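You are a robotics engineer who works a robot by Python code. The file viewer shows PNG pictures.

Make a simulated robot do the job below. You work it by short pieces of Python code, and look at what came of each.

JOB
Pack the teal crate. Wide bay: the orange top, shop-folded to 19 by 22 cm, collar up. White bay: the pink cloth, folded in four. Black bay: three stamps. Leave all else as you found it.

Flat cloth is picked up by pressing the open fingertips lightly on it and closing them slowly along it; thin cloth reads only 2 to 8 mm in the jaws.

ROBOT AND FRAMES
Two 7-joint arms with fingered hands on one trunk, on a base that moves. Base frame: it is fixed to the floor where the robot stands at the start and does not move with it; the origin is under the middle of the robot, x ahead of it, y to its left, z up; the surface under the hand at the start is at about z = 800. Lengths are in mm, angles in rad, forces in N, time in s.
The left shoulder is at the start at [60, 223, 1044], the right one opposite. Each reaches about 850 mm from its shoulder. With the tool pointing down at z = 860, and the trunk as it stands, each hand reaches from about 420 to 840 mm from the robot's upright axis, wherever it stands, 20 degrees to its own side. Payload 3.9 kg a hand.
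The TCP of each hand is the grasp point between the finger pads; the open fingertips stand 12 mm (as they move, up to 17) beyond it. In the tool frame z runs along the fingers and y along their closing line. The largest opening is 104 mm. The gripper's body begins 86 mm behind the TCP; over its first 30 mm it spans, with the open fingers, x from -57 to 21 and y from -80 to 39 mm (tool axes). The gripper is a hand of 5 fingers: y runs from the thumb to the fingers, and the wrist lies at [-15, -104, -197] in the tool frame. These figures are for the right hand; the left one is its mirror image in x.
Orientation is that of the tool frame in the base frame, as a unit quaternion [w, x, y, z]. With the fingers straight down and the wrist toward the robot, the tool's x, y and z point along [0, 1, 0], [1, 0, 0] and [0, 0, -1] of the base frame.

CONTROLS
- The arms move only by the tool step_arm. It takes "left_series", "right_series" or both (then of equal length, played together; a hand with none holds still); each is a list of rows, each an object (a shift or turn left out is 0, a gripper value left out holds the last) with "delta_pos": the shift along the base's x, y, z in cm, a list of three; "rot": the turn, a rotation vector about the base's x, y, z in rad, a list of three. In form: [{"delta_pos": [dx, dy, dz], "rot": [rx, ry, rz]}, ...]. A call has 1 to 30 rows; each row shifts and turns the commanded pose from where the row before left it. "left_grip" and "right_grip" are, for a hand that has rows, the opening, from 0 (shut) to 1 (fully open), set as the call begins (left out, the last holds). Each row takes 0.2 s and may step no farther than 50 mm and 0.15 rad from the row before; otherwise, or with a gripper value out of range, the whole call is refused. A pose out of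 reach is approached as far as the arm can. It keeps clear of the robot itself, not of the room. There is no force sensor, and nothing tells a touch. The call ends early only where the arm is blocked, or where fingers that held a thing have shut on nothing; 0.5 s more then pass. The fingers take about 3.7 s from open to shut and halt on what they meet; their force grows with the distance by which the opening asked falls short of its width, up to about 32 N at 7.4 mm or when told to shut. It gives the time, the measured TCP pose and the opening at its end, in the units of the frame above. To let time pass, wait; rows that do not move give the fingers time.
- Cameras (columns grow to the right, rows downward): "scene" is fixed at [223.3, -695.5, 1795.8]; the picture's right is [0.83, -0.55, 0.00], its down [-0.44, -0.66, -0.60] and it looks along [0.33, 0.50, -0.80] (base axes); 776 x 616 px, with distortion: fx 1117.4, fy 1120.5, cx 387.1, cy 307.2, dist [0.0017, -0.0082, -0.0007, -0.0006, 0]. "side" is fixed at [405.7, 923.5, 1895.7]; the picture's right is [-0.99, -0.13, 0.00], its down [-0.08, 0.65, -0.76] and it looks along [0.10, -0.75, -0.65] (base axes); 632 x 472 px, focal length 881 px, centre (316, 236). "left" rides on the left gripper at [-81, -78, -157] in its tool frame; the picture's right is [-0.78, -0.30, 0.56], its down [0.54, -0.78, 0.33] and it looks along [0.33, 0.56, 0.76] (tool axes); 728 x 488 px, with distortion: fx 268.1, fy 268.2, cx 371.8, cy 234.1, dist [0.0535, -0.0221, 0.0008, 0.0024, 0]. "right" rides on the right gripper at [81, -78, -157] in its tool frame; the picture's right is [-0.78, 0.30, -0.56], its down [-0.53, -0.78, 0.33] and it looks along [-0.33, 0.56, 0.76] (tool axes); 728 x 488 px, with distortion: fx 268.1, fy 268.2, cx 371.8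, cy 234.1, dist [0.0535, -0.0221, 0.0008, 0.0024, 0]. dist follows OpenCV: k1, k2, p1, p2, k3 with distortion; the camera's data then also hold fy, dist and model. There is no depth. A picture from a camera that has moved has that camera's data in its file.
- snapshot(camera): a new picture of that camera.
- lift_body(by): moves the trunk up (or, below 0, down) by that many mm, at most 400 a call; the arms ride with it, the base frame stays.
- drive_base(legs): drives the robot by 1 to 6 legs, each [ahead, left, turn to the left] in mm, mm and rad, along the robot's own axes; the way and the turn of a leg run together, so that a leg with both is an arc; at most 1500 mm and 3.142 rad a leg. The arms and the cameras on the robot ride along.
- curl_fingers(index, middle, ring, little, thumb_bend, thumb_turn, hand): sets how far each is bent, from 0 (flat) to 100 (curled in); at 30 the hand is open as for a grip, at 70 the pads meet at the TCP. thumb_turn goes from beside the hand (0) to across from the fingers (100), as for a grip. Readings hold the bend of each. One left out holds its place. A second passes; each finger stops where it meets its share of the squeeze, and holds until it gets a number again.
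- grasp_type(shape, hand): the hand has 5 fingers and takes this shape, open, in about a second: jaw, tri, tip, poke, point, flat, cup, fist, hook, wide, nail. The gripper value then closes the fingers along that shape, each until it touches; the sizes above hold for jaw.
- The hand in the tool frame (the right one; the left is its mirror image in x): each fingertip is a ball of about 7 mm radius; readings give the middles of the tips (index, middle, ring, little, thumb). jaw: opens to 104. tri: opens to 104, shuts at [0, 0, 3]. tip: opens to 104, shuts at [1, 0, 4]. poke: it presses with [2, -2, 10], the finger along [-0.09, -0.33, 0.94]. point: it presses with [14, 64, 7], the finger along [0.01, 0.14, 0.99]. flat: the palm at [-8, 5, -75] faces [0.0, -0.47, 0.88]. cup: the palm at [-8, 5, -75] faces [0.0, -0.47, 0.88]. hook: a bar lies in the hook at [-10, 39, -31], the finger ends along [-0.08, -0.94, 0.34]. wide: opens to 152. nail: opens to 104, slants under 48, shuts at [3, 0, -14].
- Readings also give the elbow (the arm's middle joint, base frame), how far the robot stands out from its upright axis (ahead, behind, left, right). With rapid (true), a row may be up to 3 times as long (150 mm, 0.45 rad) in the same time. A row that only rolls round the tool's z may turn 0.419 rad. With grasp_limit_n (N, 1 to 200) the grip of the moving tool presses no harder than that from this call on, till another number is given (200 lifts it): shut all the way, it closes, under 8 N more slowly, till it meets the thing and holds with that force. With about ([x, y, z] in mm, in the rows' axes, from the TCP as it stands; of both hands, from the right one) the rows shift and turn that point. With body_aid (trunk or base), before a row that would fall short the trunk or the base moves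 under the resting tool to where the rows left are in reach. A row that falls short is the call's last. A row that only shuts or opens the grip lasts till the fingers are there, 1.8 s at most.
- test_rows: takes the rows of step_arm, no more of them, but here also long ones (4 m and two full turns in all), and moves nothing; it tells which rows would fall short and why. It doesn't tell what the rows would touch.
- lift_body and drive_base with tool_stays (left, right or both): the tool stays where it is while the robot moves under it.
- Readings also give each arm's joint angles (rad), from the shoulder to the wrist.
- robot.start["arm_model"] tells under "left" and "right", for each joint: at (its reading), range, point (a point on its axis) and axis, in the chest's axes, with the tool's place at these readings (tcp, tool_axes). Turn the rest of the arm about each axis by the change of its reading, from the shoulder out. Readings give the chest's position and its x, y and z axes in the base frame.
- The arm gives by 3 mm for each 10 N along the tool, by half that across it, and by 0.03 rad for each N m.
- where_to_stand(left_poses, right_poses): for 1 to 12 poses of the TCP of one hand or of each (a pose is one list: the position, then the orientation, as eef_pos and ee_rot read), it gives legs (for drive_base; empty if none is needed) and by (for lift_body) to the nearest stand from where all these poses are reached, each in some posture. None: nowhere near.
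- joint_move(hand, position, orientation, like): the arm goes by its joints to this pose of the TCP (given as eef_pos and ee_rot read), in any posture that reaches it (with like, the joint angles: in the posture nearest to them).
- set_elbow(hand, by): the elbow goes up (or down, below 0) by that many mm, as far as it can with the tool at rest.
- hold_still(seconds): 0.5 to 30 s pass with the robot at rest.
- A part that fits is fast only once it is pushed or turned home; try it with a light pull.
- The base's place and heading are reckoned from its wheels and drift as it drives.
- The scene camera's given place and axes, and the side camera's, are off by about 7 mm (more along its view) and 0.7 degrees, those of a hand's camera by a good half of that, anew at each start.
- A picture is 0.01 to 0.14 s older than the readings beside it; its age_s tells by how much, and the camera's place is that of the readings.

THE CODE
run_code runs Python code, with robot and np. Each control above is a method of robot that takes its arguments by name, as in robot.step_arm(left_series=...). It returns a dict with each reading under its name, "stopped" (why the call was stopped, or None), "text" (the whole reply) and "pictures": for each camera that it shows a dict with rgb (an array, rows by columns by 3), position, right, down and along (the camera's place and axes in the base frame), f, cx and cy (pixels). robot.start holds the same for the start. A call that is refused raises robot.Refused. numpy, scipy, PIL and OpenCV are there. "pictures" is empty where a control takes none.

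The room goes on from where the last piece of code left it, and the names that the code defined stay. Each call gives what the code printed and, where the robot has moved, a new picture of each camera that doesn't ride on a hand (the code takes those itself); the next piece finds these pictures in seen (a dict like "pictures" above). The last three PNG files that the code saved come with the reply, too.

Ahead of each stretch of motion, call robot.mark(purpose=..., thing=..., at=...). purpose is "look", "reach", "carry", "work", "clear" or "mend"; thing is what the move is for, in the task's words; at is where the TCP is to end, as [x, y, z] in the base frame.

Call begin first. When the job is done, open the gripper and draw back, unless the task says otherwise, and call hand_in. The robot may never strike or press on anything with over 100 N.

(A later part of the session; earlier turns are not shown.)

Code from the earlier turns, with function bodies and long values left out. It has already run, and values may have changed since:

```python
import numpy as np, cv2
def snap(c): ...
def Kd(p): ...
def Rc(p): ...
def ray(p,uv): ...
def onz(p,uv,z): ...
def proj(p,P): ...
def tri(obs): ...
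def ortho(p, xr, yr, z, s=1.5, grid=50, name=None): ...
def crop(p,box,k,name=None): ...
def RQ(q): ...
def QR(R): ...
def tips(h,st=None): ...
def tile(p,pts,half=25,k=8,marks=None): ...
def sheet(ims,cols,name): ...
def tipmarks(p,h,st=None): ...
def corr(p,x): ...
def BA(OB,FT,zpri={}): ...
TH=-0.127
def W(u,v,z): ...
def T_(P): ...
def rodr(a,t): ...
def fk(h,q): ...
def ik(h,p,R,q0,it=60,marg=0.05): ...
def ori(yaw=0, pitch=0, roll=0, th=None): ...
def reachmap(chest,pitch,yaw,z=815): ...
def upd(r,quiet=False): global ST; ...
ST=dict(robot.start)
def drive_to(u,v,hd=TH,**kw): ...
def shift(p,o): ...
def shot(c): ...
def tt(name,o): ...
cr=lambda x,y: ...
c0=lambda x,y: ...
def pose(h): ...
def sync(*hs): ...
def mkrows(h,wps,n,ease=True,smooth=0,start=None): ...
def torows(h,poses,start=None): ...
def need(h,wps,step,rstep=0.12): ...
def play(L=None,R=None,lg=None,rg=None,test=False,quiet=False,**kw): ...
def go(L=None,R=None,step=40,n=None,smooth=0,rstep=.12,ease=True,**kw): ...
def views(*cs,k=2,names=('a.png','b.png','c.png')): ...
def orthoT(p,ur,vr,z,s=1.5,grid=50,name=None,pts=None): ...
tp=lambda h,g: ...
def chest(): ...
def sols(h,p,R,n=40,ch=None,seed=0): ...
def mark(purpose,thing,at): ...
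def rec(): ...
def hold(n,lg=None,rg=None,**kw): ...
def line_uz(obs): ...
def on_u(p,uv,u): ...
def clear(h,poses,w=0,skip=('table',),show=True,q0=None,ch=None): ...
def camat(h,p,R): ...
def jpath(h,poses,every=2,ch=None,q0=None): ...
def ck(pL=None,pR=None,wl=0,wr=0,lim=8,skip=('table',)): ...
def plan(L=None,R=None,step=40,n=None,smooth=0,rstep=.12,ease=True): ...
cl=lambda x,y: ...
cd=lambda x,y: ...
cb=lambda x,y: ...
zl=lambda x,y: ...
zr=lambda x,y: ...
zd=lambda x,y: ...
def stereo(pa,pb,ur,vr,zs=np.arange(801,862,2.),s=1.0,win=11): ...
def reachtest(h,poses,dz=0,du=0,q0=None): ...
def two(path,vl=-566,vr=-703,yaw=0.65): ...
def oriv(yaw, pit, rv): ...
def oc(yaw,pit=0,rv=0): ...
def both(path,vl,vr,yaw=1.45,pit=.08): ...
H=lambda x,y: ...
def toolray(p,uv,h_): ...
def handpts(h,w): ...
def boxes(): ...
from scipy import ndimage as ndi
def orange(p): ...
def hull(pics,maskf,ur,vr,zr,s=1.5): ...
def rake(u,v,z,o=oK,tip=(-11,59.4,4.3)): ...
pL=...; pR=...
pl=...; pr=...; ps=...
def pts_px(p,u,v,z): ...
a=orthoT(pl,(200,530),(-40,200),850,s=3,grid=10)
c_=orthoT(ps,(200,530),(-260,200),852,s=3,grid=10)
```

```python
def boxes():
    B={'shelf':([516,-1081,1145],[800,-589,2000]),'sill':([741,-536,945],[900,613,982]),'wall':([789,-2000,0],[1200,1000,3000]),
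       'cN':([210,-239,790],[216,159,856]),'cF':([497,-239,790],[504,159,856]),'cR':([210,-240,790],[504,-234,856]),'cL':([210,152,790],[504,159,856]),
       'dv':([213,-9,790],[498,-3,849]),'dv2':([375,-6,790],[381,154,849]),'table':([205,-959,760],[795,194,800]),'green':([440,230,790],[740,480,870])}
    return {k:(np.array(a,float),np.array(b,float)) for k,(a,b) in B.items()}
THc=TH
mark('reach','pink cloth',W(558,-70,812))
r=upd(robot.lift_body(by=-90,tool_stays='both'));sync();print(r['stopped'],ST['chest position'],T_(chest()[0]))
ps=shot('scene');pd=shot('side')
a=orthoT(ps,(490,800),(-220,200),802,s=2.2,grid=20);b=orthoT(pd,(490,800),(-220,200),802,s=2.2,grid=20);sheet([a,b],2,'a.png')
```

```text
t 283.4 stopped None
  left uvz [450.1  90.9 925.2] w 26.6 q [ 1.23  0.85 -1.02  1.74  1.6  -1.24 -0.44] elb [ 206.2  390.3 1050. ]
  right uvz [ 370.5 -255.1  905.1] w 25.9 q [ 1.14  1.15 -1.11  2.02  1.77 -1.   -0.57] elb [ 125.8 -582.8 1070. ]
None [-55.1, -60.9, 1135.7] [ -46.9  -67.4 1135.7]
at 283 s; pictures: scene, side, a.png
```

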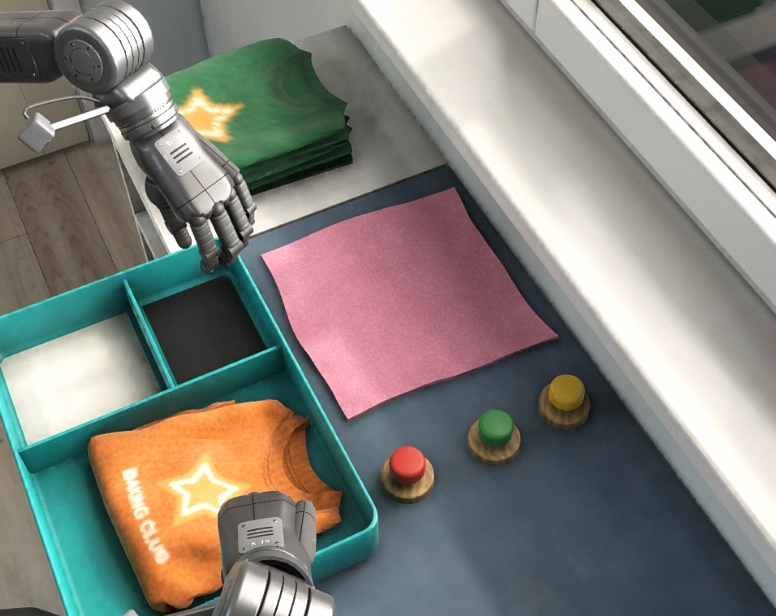

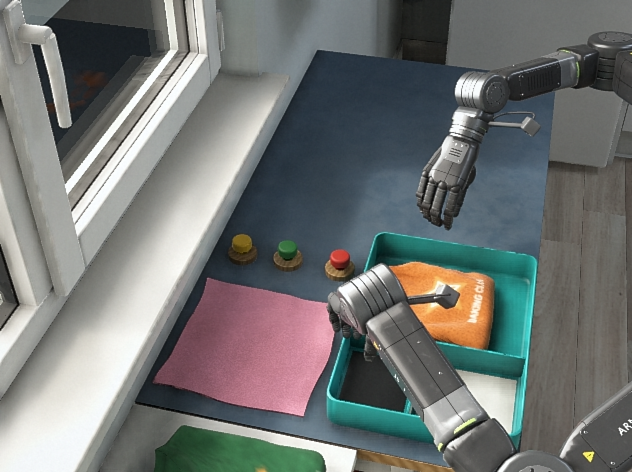

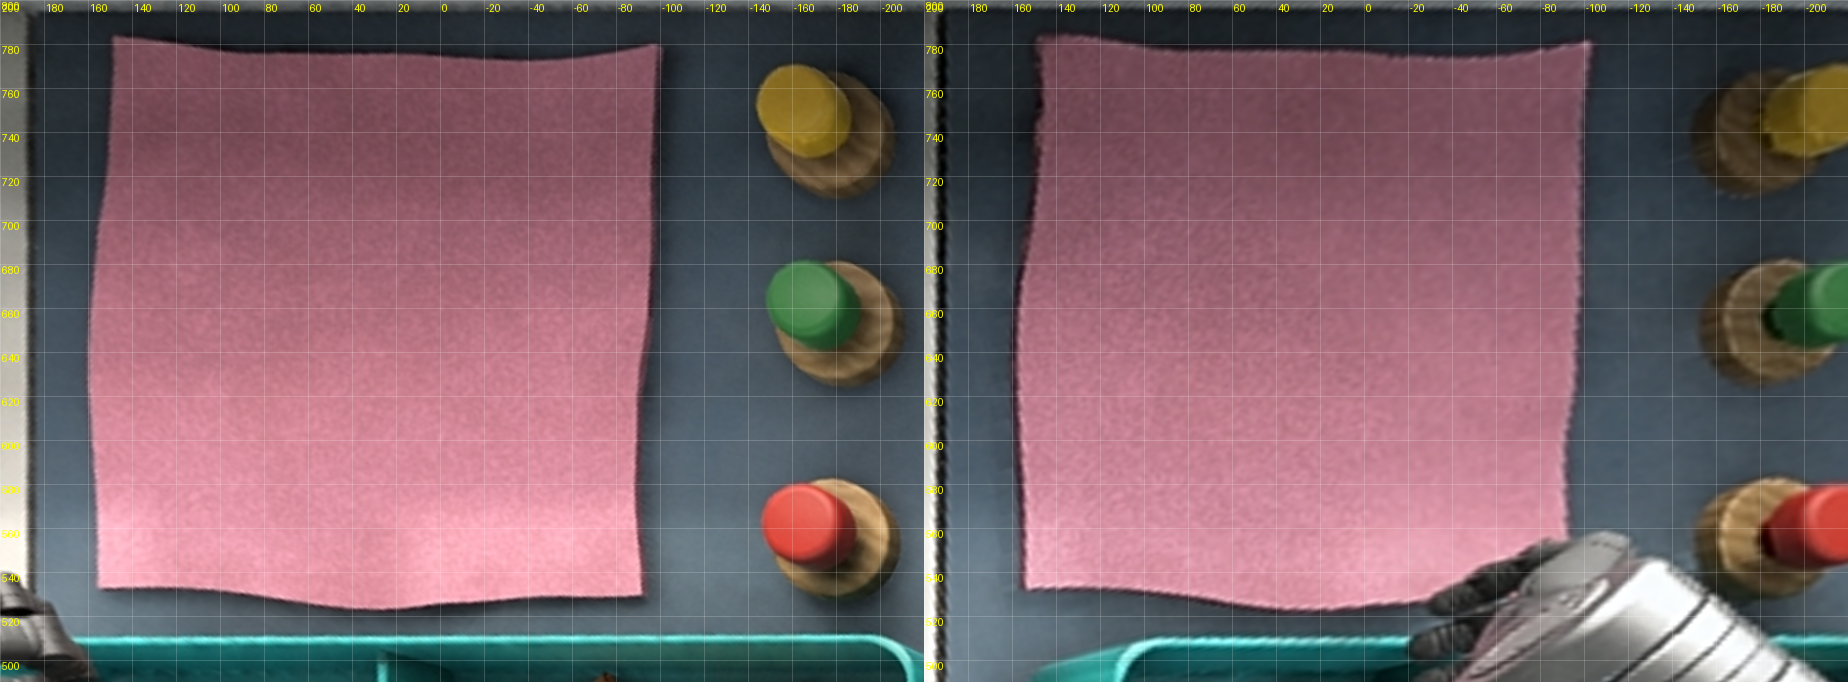

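```python
oL=ori(-.45,0,0);oR=ori(.45,0,0)
pL,pR=plan([(W(520,118,905),ori(-.7,0,0)),(W(558,132,850),oL)],[(W(450,-170,910),ori(.9,0.03,0)),(W(530,-90,895),ori(.55,0,0)),(W(554,-69,850),oR)],step=34,smooth=1)
if ck(pL,pR,27,27,lim=5):
    play(pL,pR,lg=0.28,rg=0.28)
    pl,pr=views('left','right')
    a=orthoT(pl,(490,800),(-220,200),803,s=2.2,grid=20);b=orthoT(pr,(490,800),(-220,200),803,s=2.2,grid=20);sheet([a,b],2,'c.png')
```

```text
left clear {'cF': (17, 8, 16), 'cL': (19, 8, 16), 'dv': (97, 0, 12), 'dv2': (92, 0, 16), 'green': (59, 9, 3)} ikerr 0.5 jmarg 0.78
right clear {'cF': (14, 8, 16), 'cR': (42, 0, 13), 'dv': (68, 9, 16)} ikerr 0.0 jmarg 0.52
t 286.5 stopped None
  left uvz [557.8 132.2 849.4] w 28.3 q [ 1.16  0.74 -1.09  1.52  1.06 -1.06  0.25] elb [ 222.8  363.1 1022. ]
  right uvz [553.6 -68.6 849.4] w 28.0 q [ 1.3   0.33 -1.31  1.41  0.86 -1.12  0.65] elb [ 291.2 -378.2 1030. ]
at 286 s; pictures: scene, side, a.png, b.png, c.png
```

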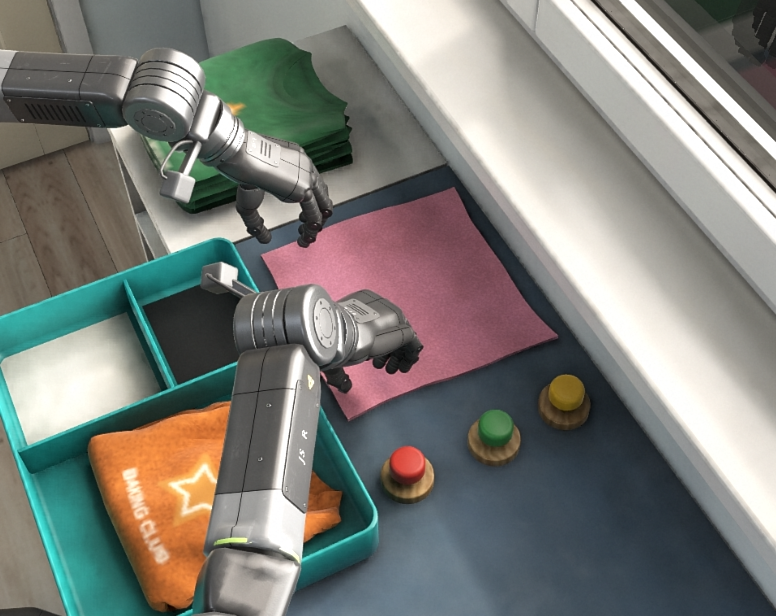

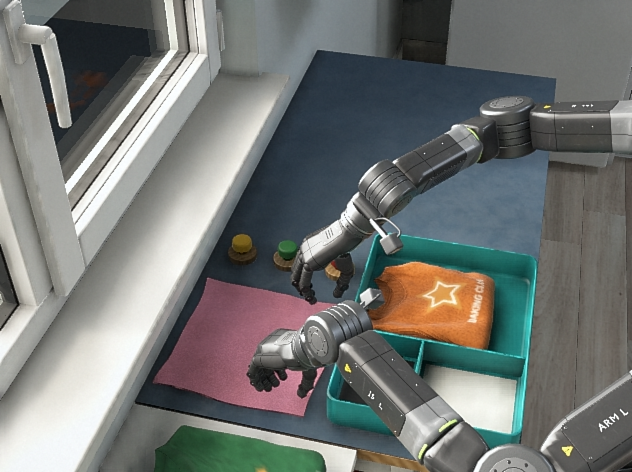

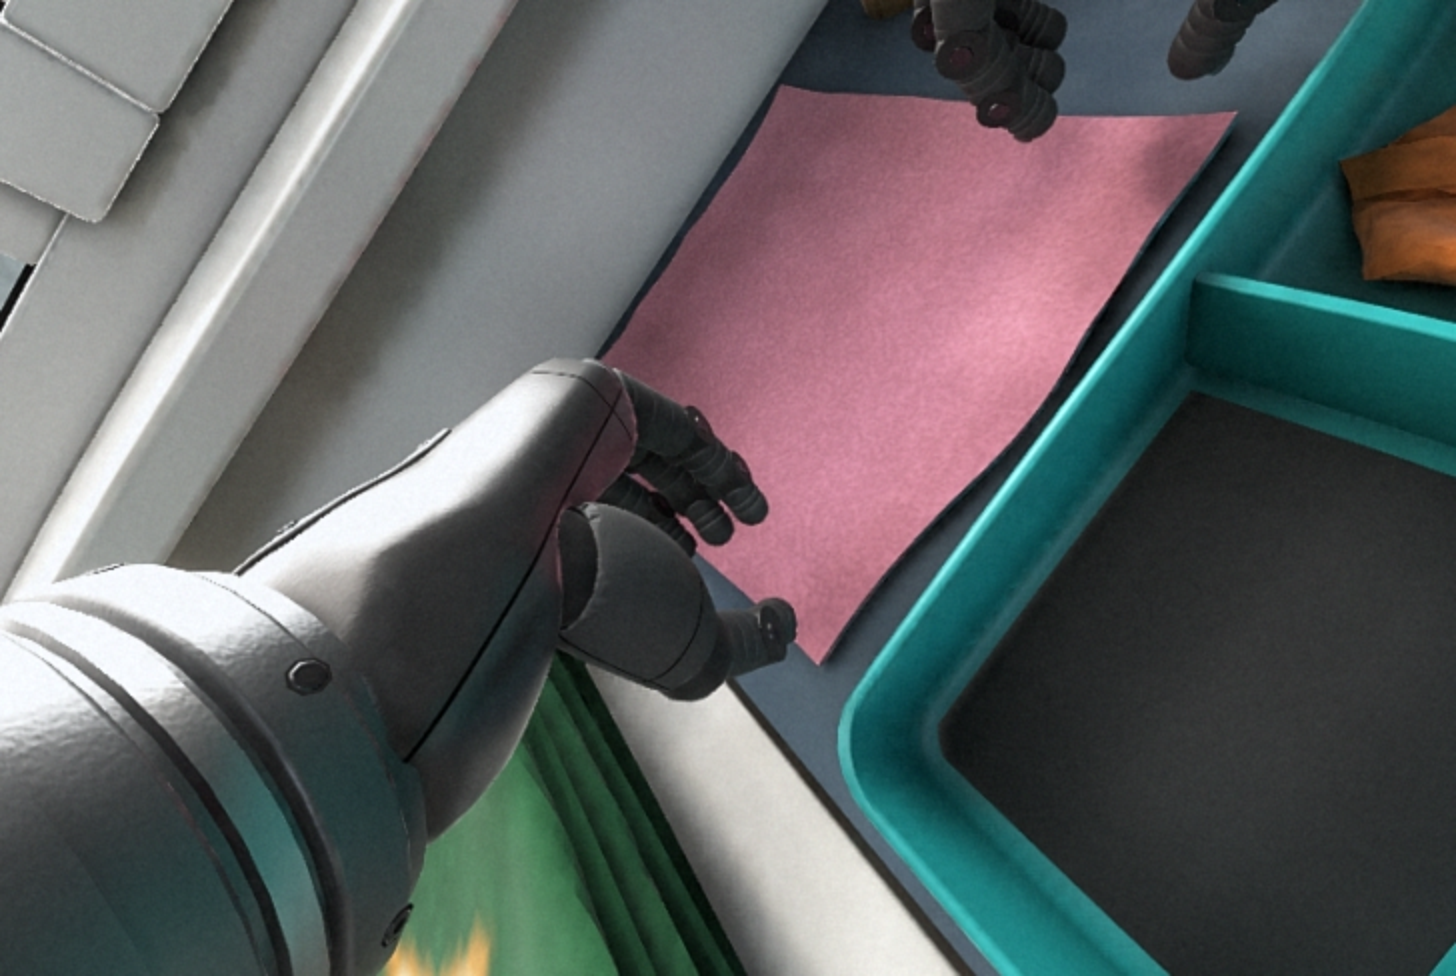

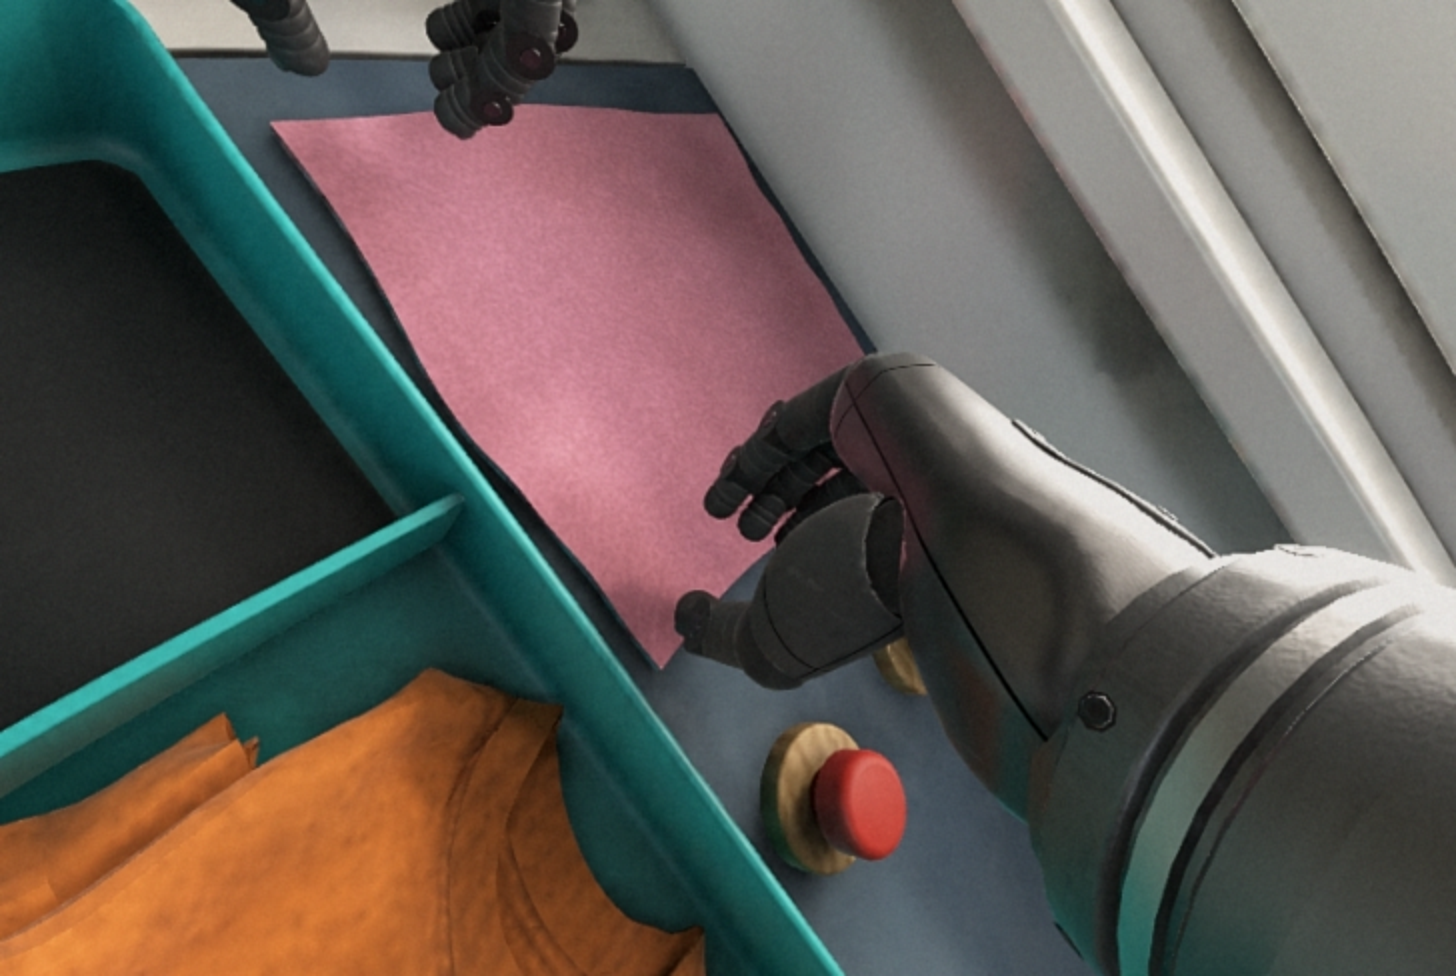

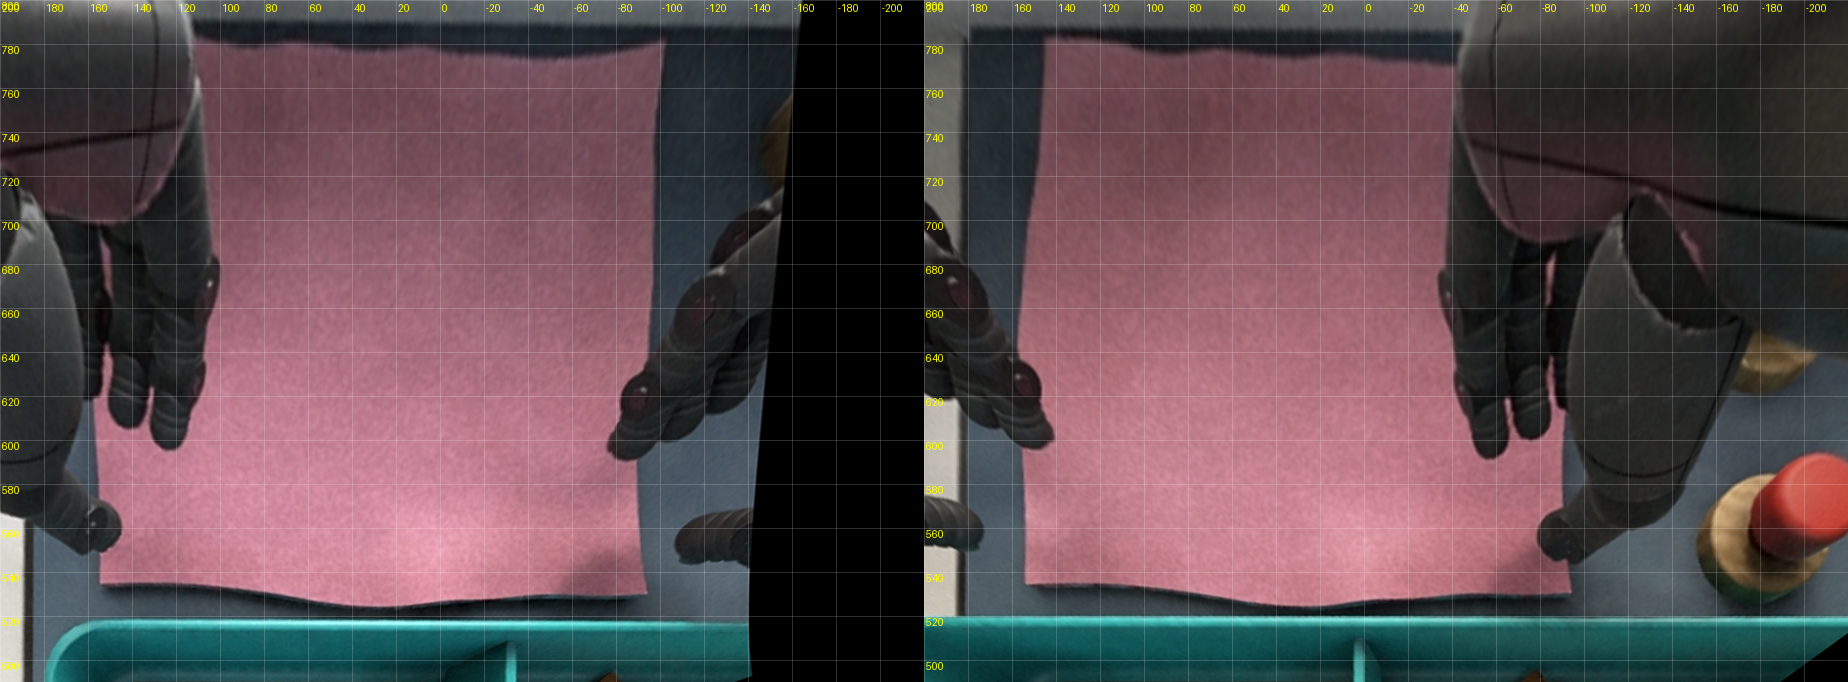

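```python
pL,pR=plan([(W(560,131,812),oL)],[(W(555,-69.5,812),oR)],step=14)
if ck(pL,pR,29,29,lim=3):
    play(pL,pR)
    hold(2,lg=0,rg=0);rec()
    pl,pr=views('left','right')
```

```text
left clear {'cF': (16, 3, 18), 'cL': (16, 3, 18), 'dv2': (111, 3, 21), 'green': (59, 2, 3)} ikerr 0.2 jmarg 0.96
right clear {'cF': (11, 2, 17), 'cR': (107, 3, 23), 'dv': (69, 3, 17), 'dv2': (110, 3, 21)} ikerr 0.2 jmarg 0.72
t 287.8 stopped None
  left uvz [559.8 131.3 814.3] w 29.0 q [ 1.12  0.72 -1.13  1.47  1.03 -0.97  0.24] elb [ 220.3  358.8 1011. ]
  right uvz [554.8 -69.1 814.2] w 28.3 q [ 1.24  0.31 -1.33  1.36  0.81 -1.04  0.64] elb [ 285.6 -373.8 1013. ]
t 290.5 stopped None
  left uvz [559.5 129.8 815.7] w 0.0 q [ 1.12  0.72 -1.13  1.47  1.03 -0.98  0.24] elb [ 221.4  357.9 1011. ]
  right uvz [555.  -69.  815.2] w 0.0 q [ 1.24  0.31 -1.33  1.36  0.81 -1.04  0.64] elb [ 285.5 -372.8 1013. ]
left 0.0 [71.0, 65.0, 72.0, 72.0, 70.0, 100.0] [[-6.8, -1.0, 3.4], [10.9, 11.8, 4.1], [27.9, -0.7, 0.2], [43.0, 2.1, -11.3], [3.8, -2.2, 3.5]]
right 0.0 [68.0, 69.0, 72.0, 72.0, 70.0, 100.0] [[6.8, 3.6, 5.1], [-8.6, 5.6, 5.4], [-27.2, 0.2, -0.7], [-43.1, 0.3, -12.1], [2.3, -8.7, 4.1]]
at 290 s; pictures: scene, side, a.png, b.png
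```

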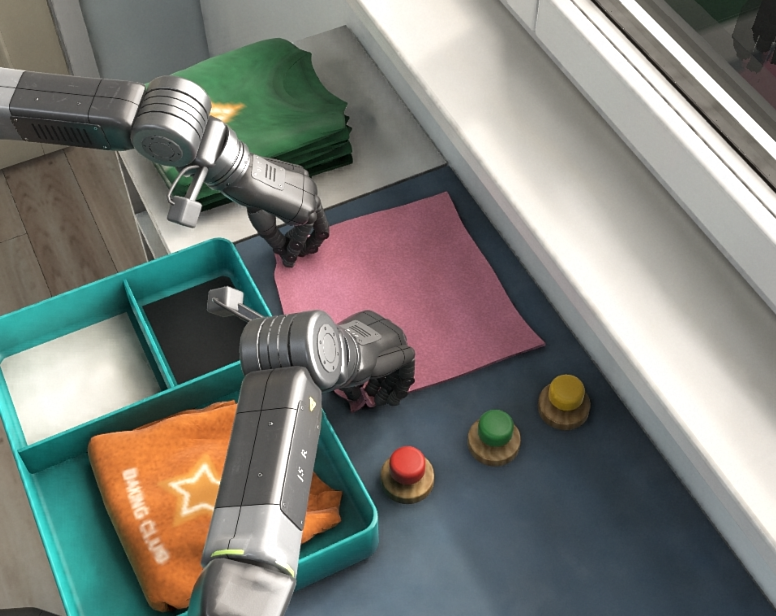

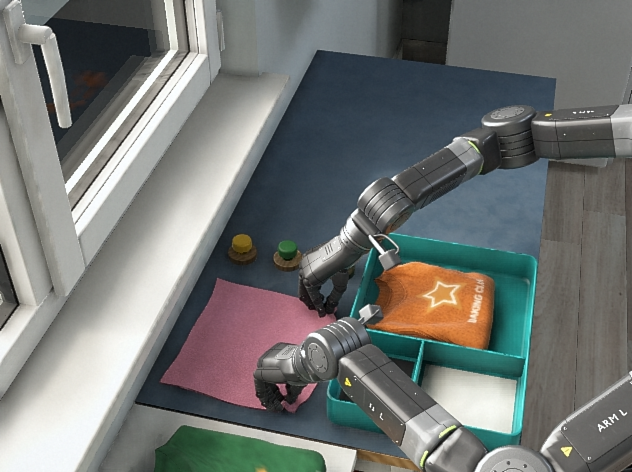

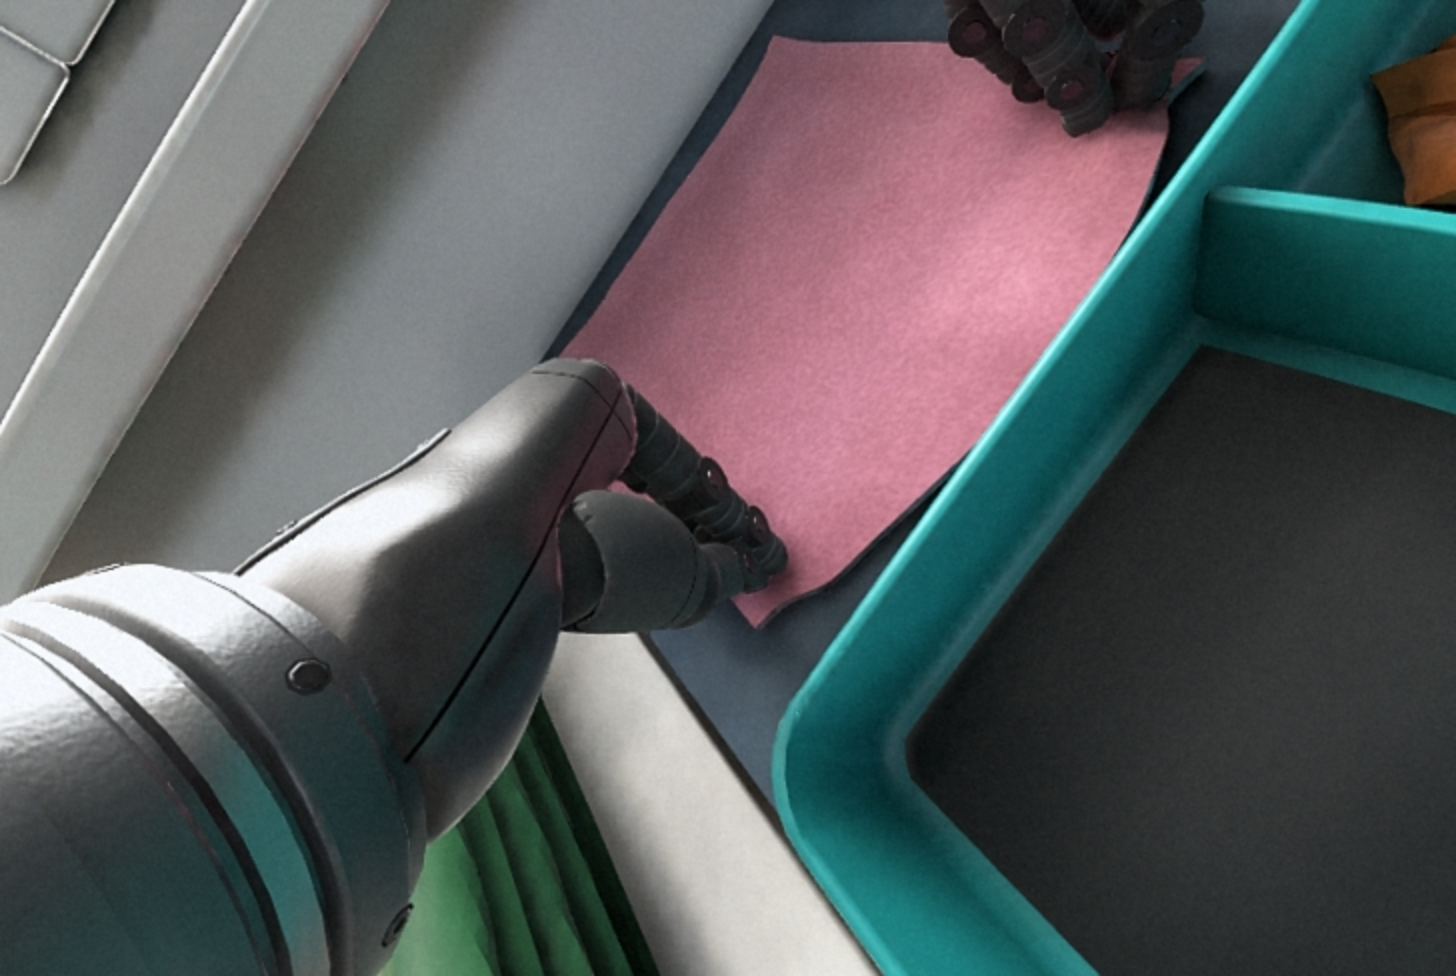

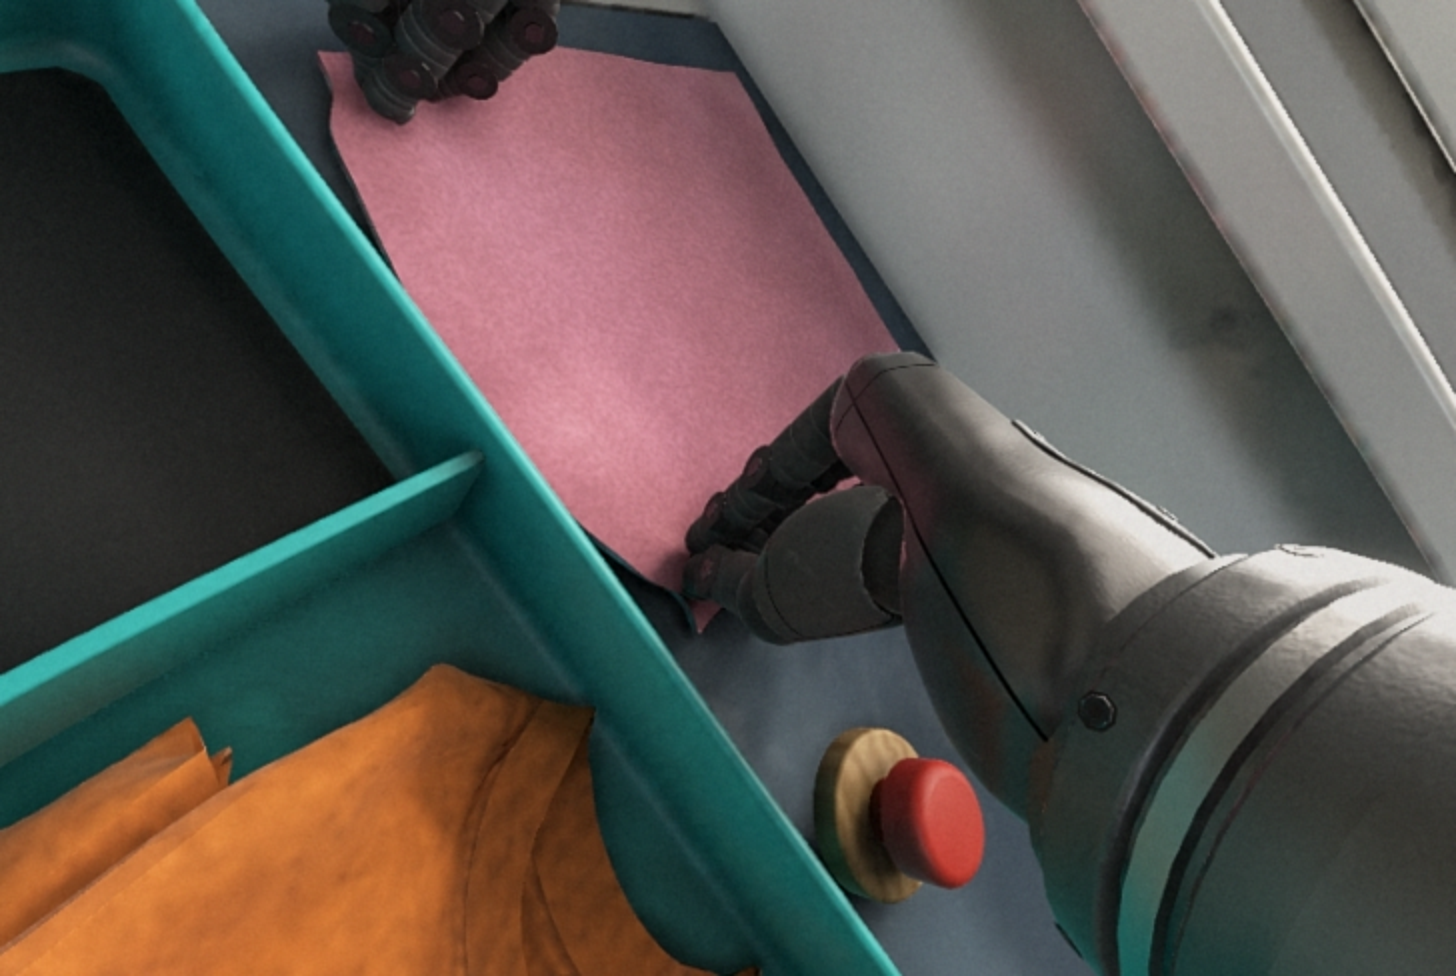

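```python
mark('work','pink cloth (first fold)',W(645,-70,825))
def twoc(path,vl=131,vr=-69.5,yaw=.45,dl=2.5):
    return [(W(u+dl,vl,z),ori(-yaw,p,0)) for u,z,p in path],[(W(u-dl,vr,z),ori(yaw,p,0)) for u,z,p in path]
L,R=twoc([(557,845,0),(552,885,-.05)])
pL,pR=plan(L,R,step=18,smooth=1)
if ck(pL,pR,0,0,lim=3):
    play(pL,pR)
    pl,pr=views('left','right')
```

```text
left clear {'cF': (24, 0, 18), 'cL': (24, 0, 18), 'dv2': (119, 0, 21), 'green': (54, 1, 3)} ikerr 0.3 jmarg 0.84
right clear {'cF': (21, 0, 17), 'cR': (114, 0, 23), 'dv': (68, 0, 11), 'dv2': (118, 0, 21)} ikerr 0.4 jmarg 0.71
t 292.3 stopped None
  left uvz [554.9 131.7 884.7] w 0.0 q [ 1.24  0.73 -1.09  1.52  1.12 -1.18  0.25] elb [ 232.1  361.3 1040.1]
  right uvz [549.1 -69.5 884.5] w 0.0 q [ 1.38  0.32 -1.29  1.41  0.94 -1.22  0.63] elb [ 298.8 -374.2 1051. ]
at 292 s; pictures: scene, side, a.png, b.png
```

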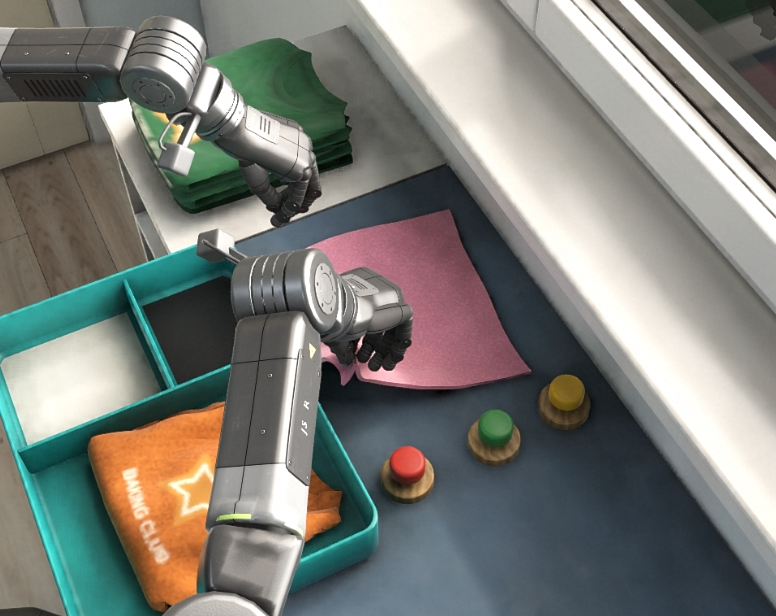

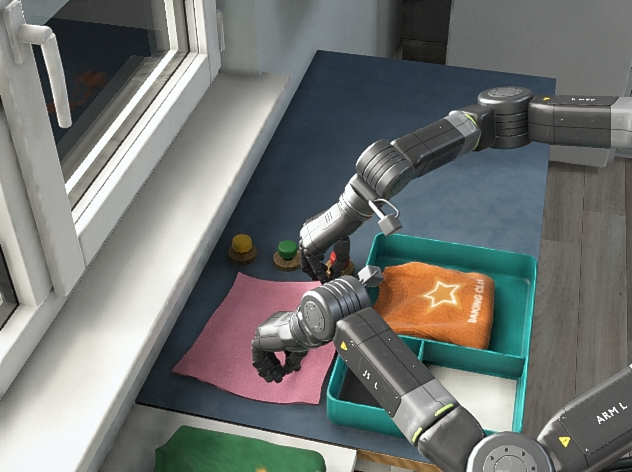

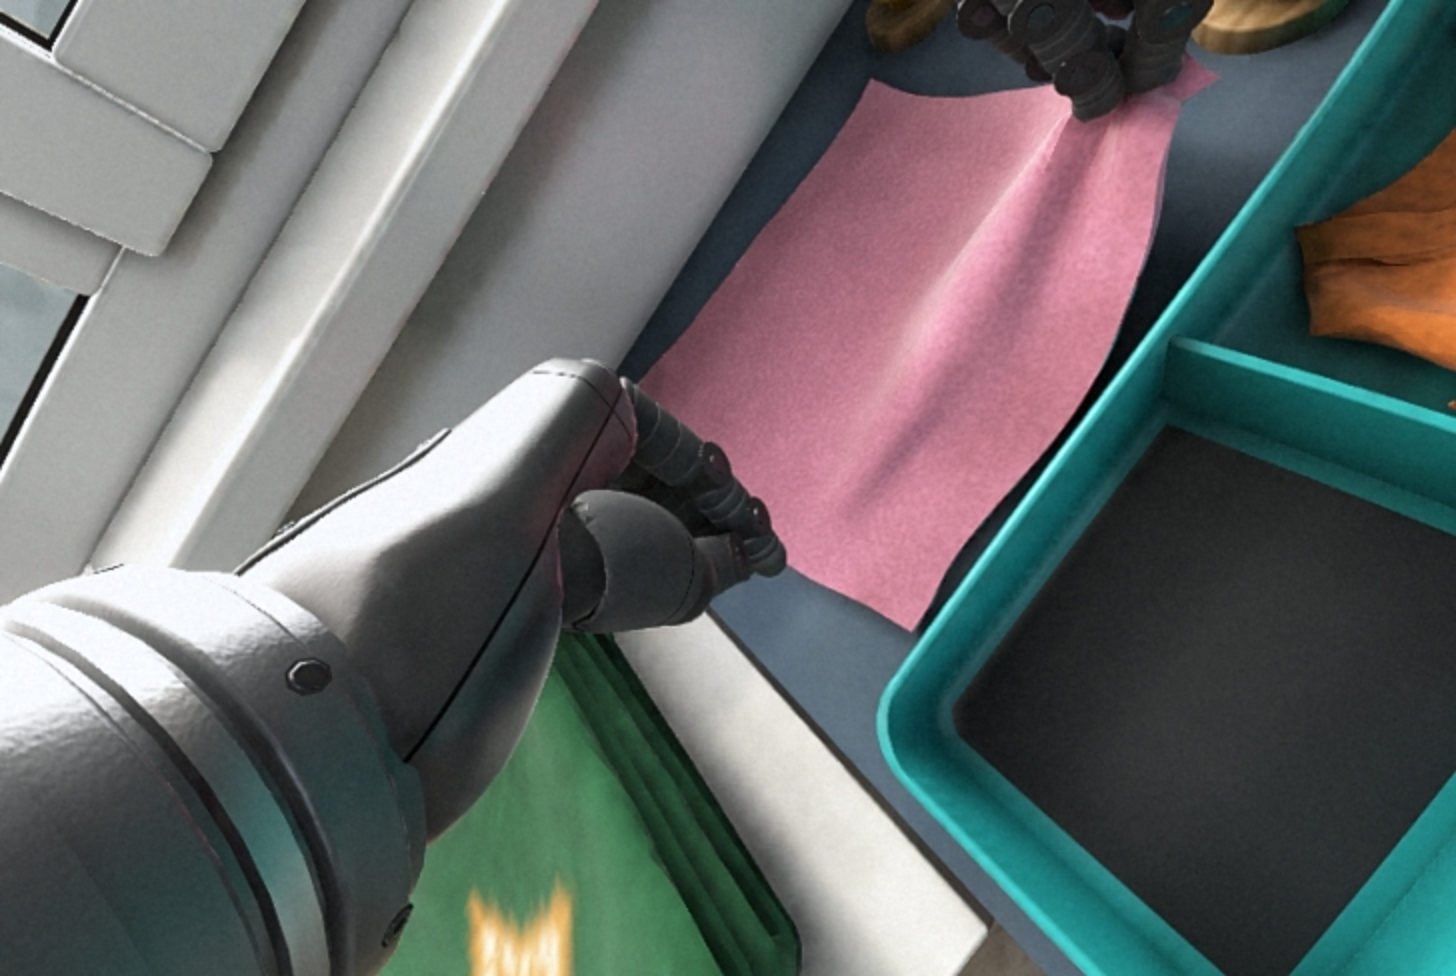

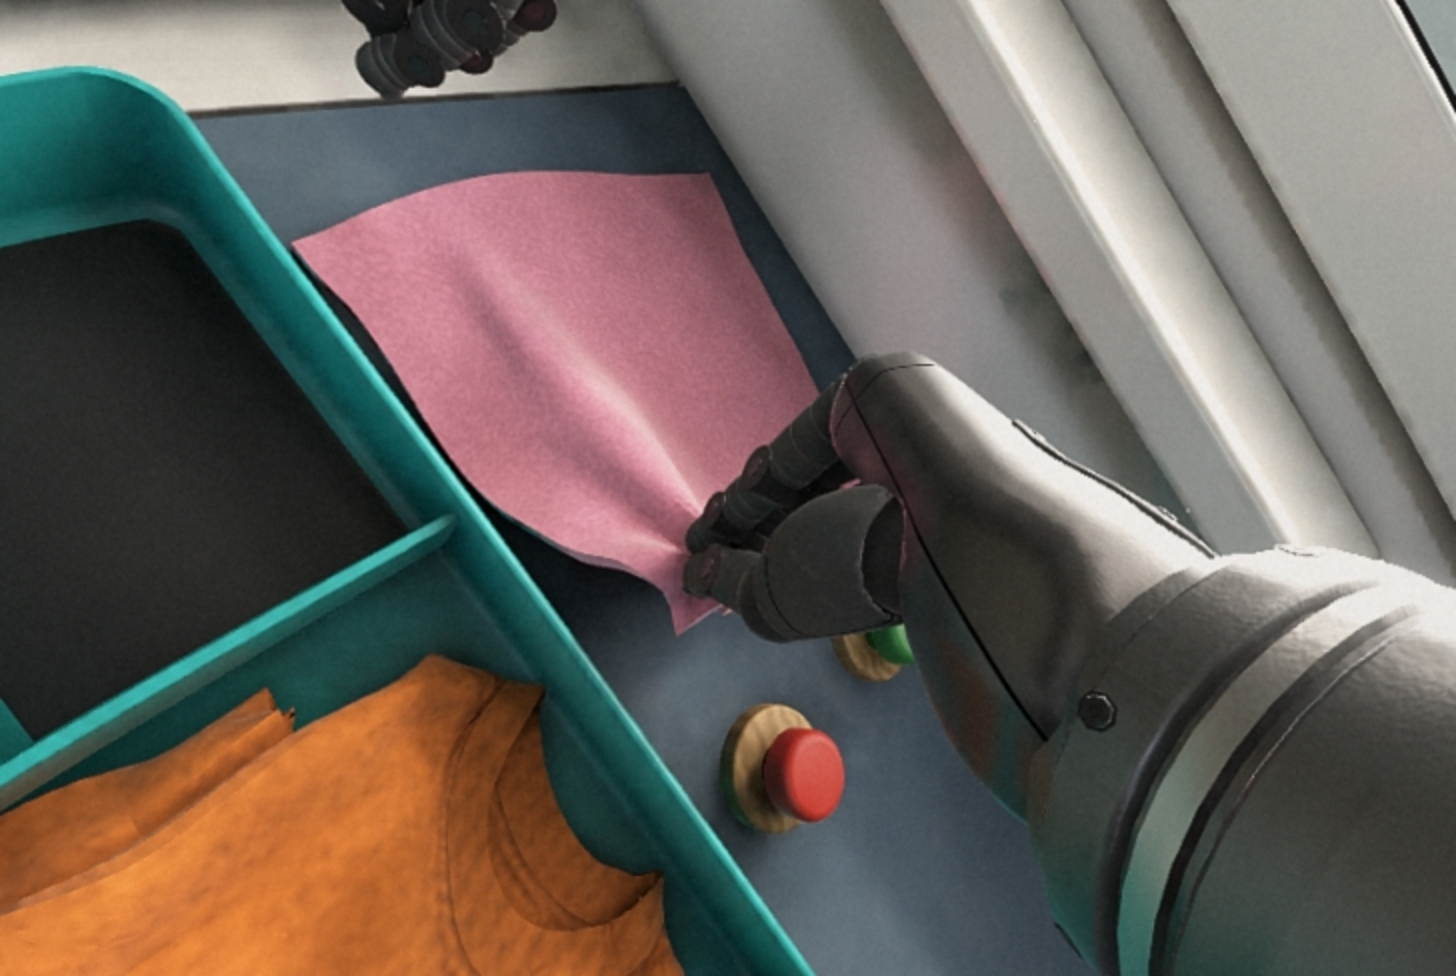

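```python
a=orthoT(pl,(480,800),(-160,200),803,s=2.4,grid=20);b=orthoT(pr,(480,800),(-160,200),803,s=2.4,grid=20);sheet([a,b],2,'a.png')
tt('NL',[(pl,H(914,632)),(pr,H(293,242))]);tt('NR',[(pl,H(1219,77)),(pr,H(676,635))])
```

```text
NL uvz [517.9 126.  802.2] [0.8, 0.8]
NR uvz [529.3 -85.9 857.5] [0.5, 0.5]
at 292 s; pictures: a.png
```

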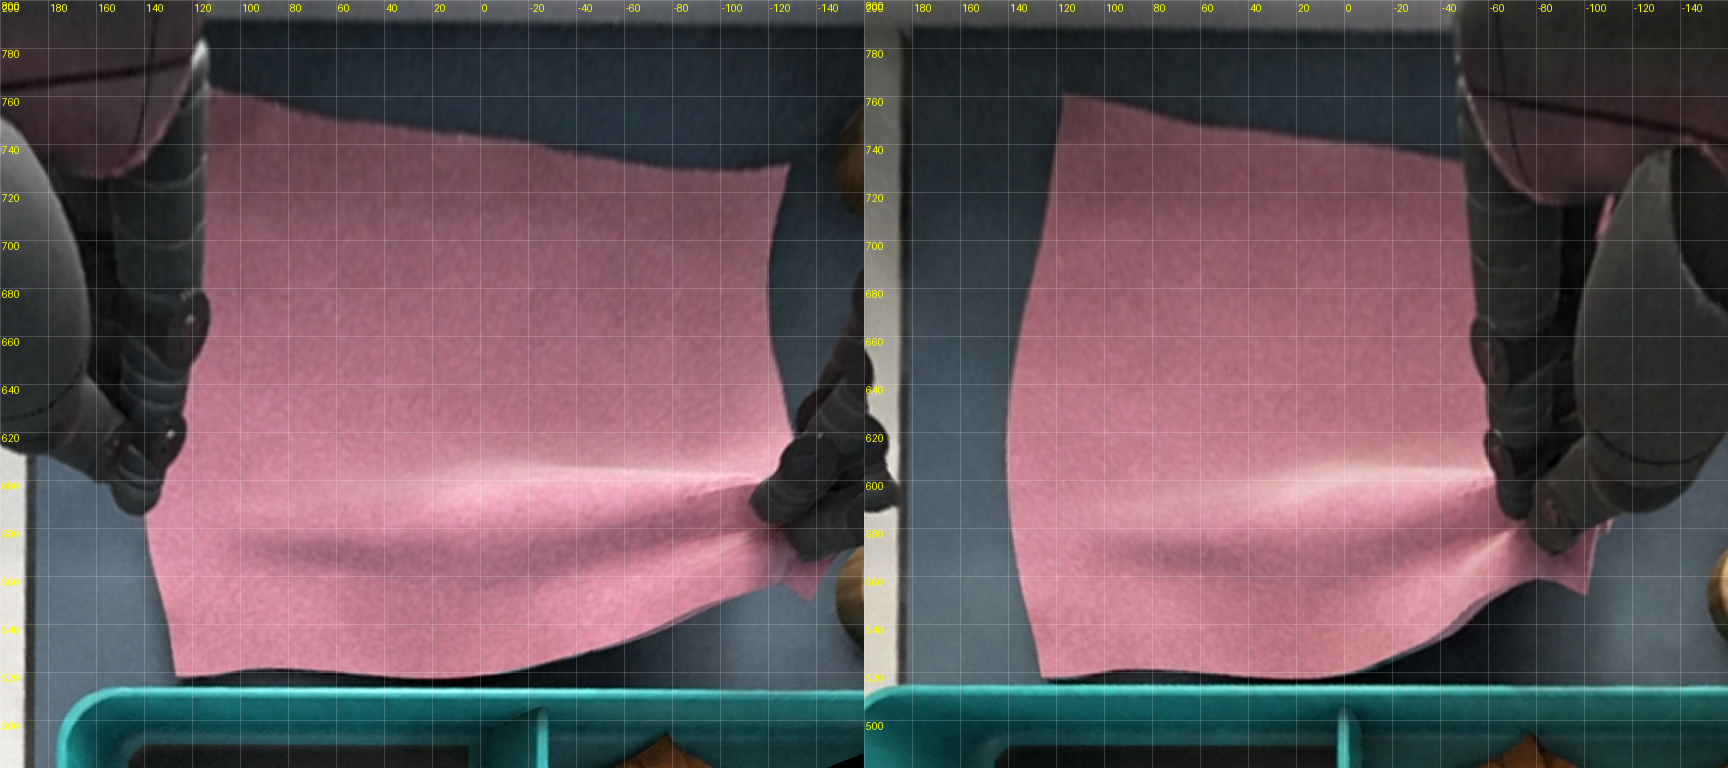

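```python
mark('mend','pink cloth (left corner)',W(550,102,811))
o=ori(-.8,0,0)
pL,pR=plan([(W(554,108,855),ori(-.72,0,0)),(W(551,102,835),o),(W(551,102,811),o)],None,n=8,smooth=1)
if ck(pL,None,45,0,lim=2):
    play(pL,None,lg=0.44)
    hold(2,lg=0);rec()
    pl,pr=views('left','right')
```

```text
left clear {'sill': (116, 0, 0), 'cF': (10, 7, 17), 'cL': (20, 7, 17), 'dv': (86, 7, 8), 'dv2': (102, 7, 21), 'green': (71, 7, 19)} ikerr 0.5 jmarg 0.85
t 294.4 stopped None
  left uvz [551.3 102.1 814.4] w 46.2 q [ 1.13  0.67 -1.11  1.39  1.3  -0.98 -0.23] elb [ 230.   345.9 1008. ]
  right uvz [548.5 -69.7 884.7] w 0.0 q [ 1.37  0.31 -1.29  1.41  0.94 -1.22  0.63] elb [ 298.8 -374.2 1051. ]
t 297.5 stopped None
  left uvz [551.9 100.9 815. ] w 0.0 q [ 1.13  0.67 -1.11  1.39  1.3  -0.98 -0.23] elb [ 231.  346. 1008.]
  right uvz [548.6 -69.5 884.5] w 0.0 q [ 1.37  0.31 -1.29  1.41  0.94 -1.22  0.63] elb [ 298.8 -374.2 1051. ]
  ! left off by [ 0.9 -1.1  4. ] 0.003
left 0.0 [66.0, 70.0, 72.0, 72.0, 70.0, 100.0] [[-7.3, 9.5, 5.1], [9.1, 5.9, 4.1], [27.9, 0.0, 0.0], [42.8, 2.0, -12.4], [-0.2, -7.7, 2.9]]
right 0.0 [68.0, 70.0, 72.0, 72.0, 70.0, 100.0] [[6.8, 3.6, 5.1], [-10.0, 4.6, 4.8], [-27.2, 0.2, -0.7], [-43.1, 0.3, -12.1], [2.1, -8.0, 4.3]]
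at 297 s; pictures: scene, side, a.png, b.png
```

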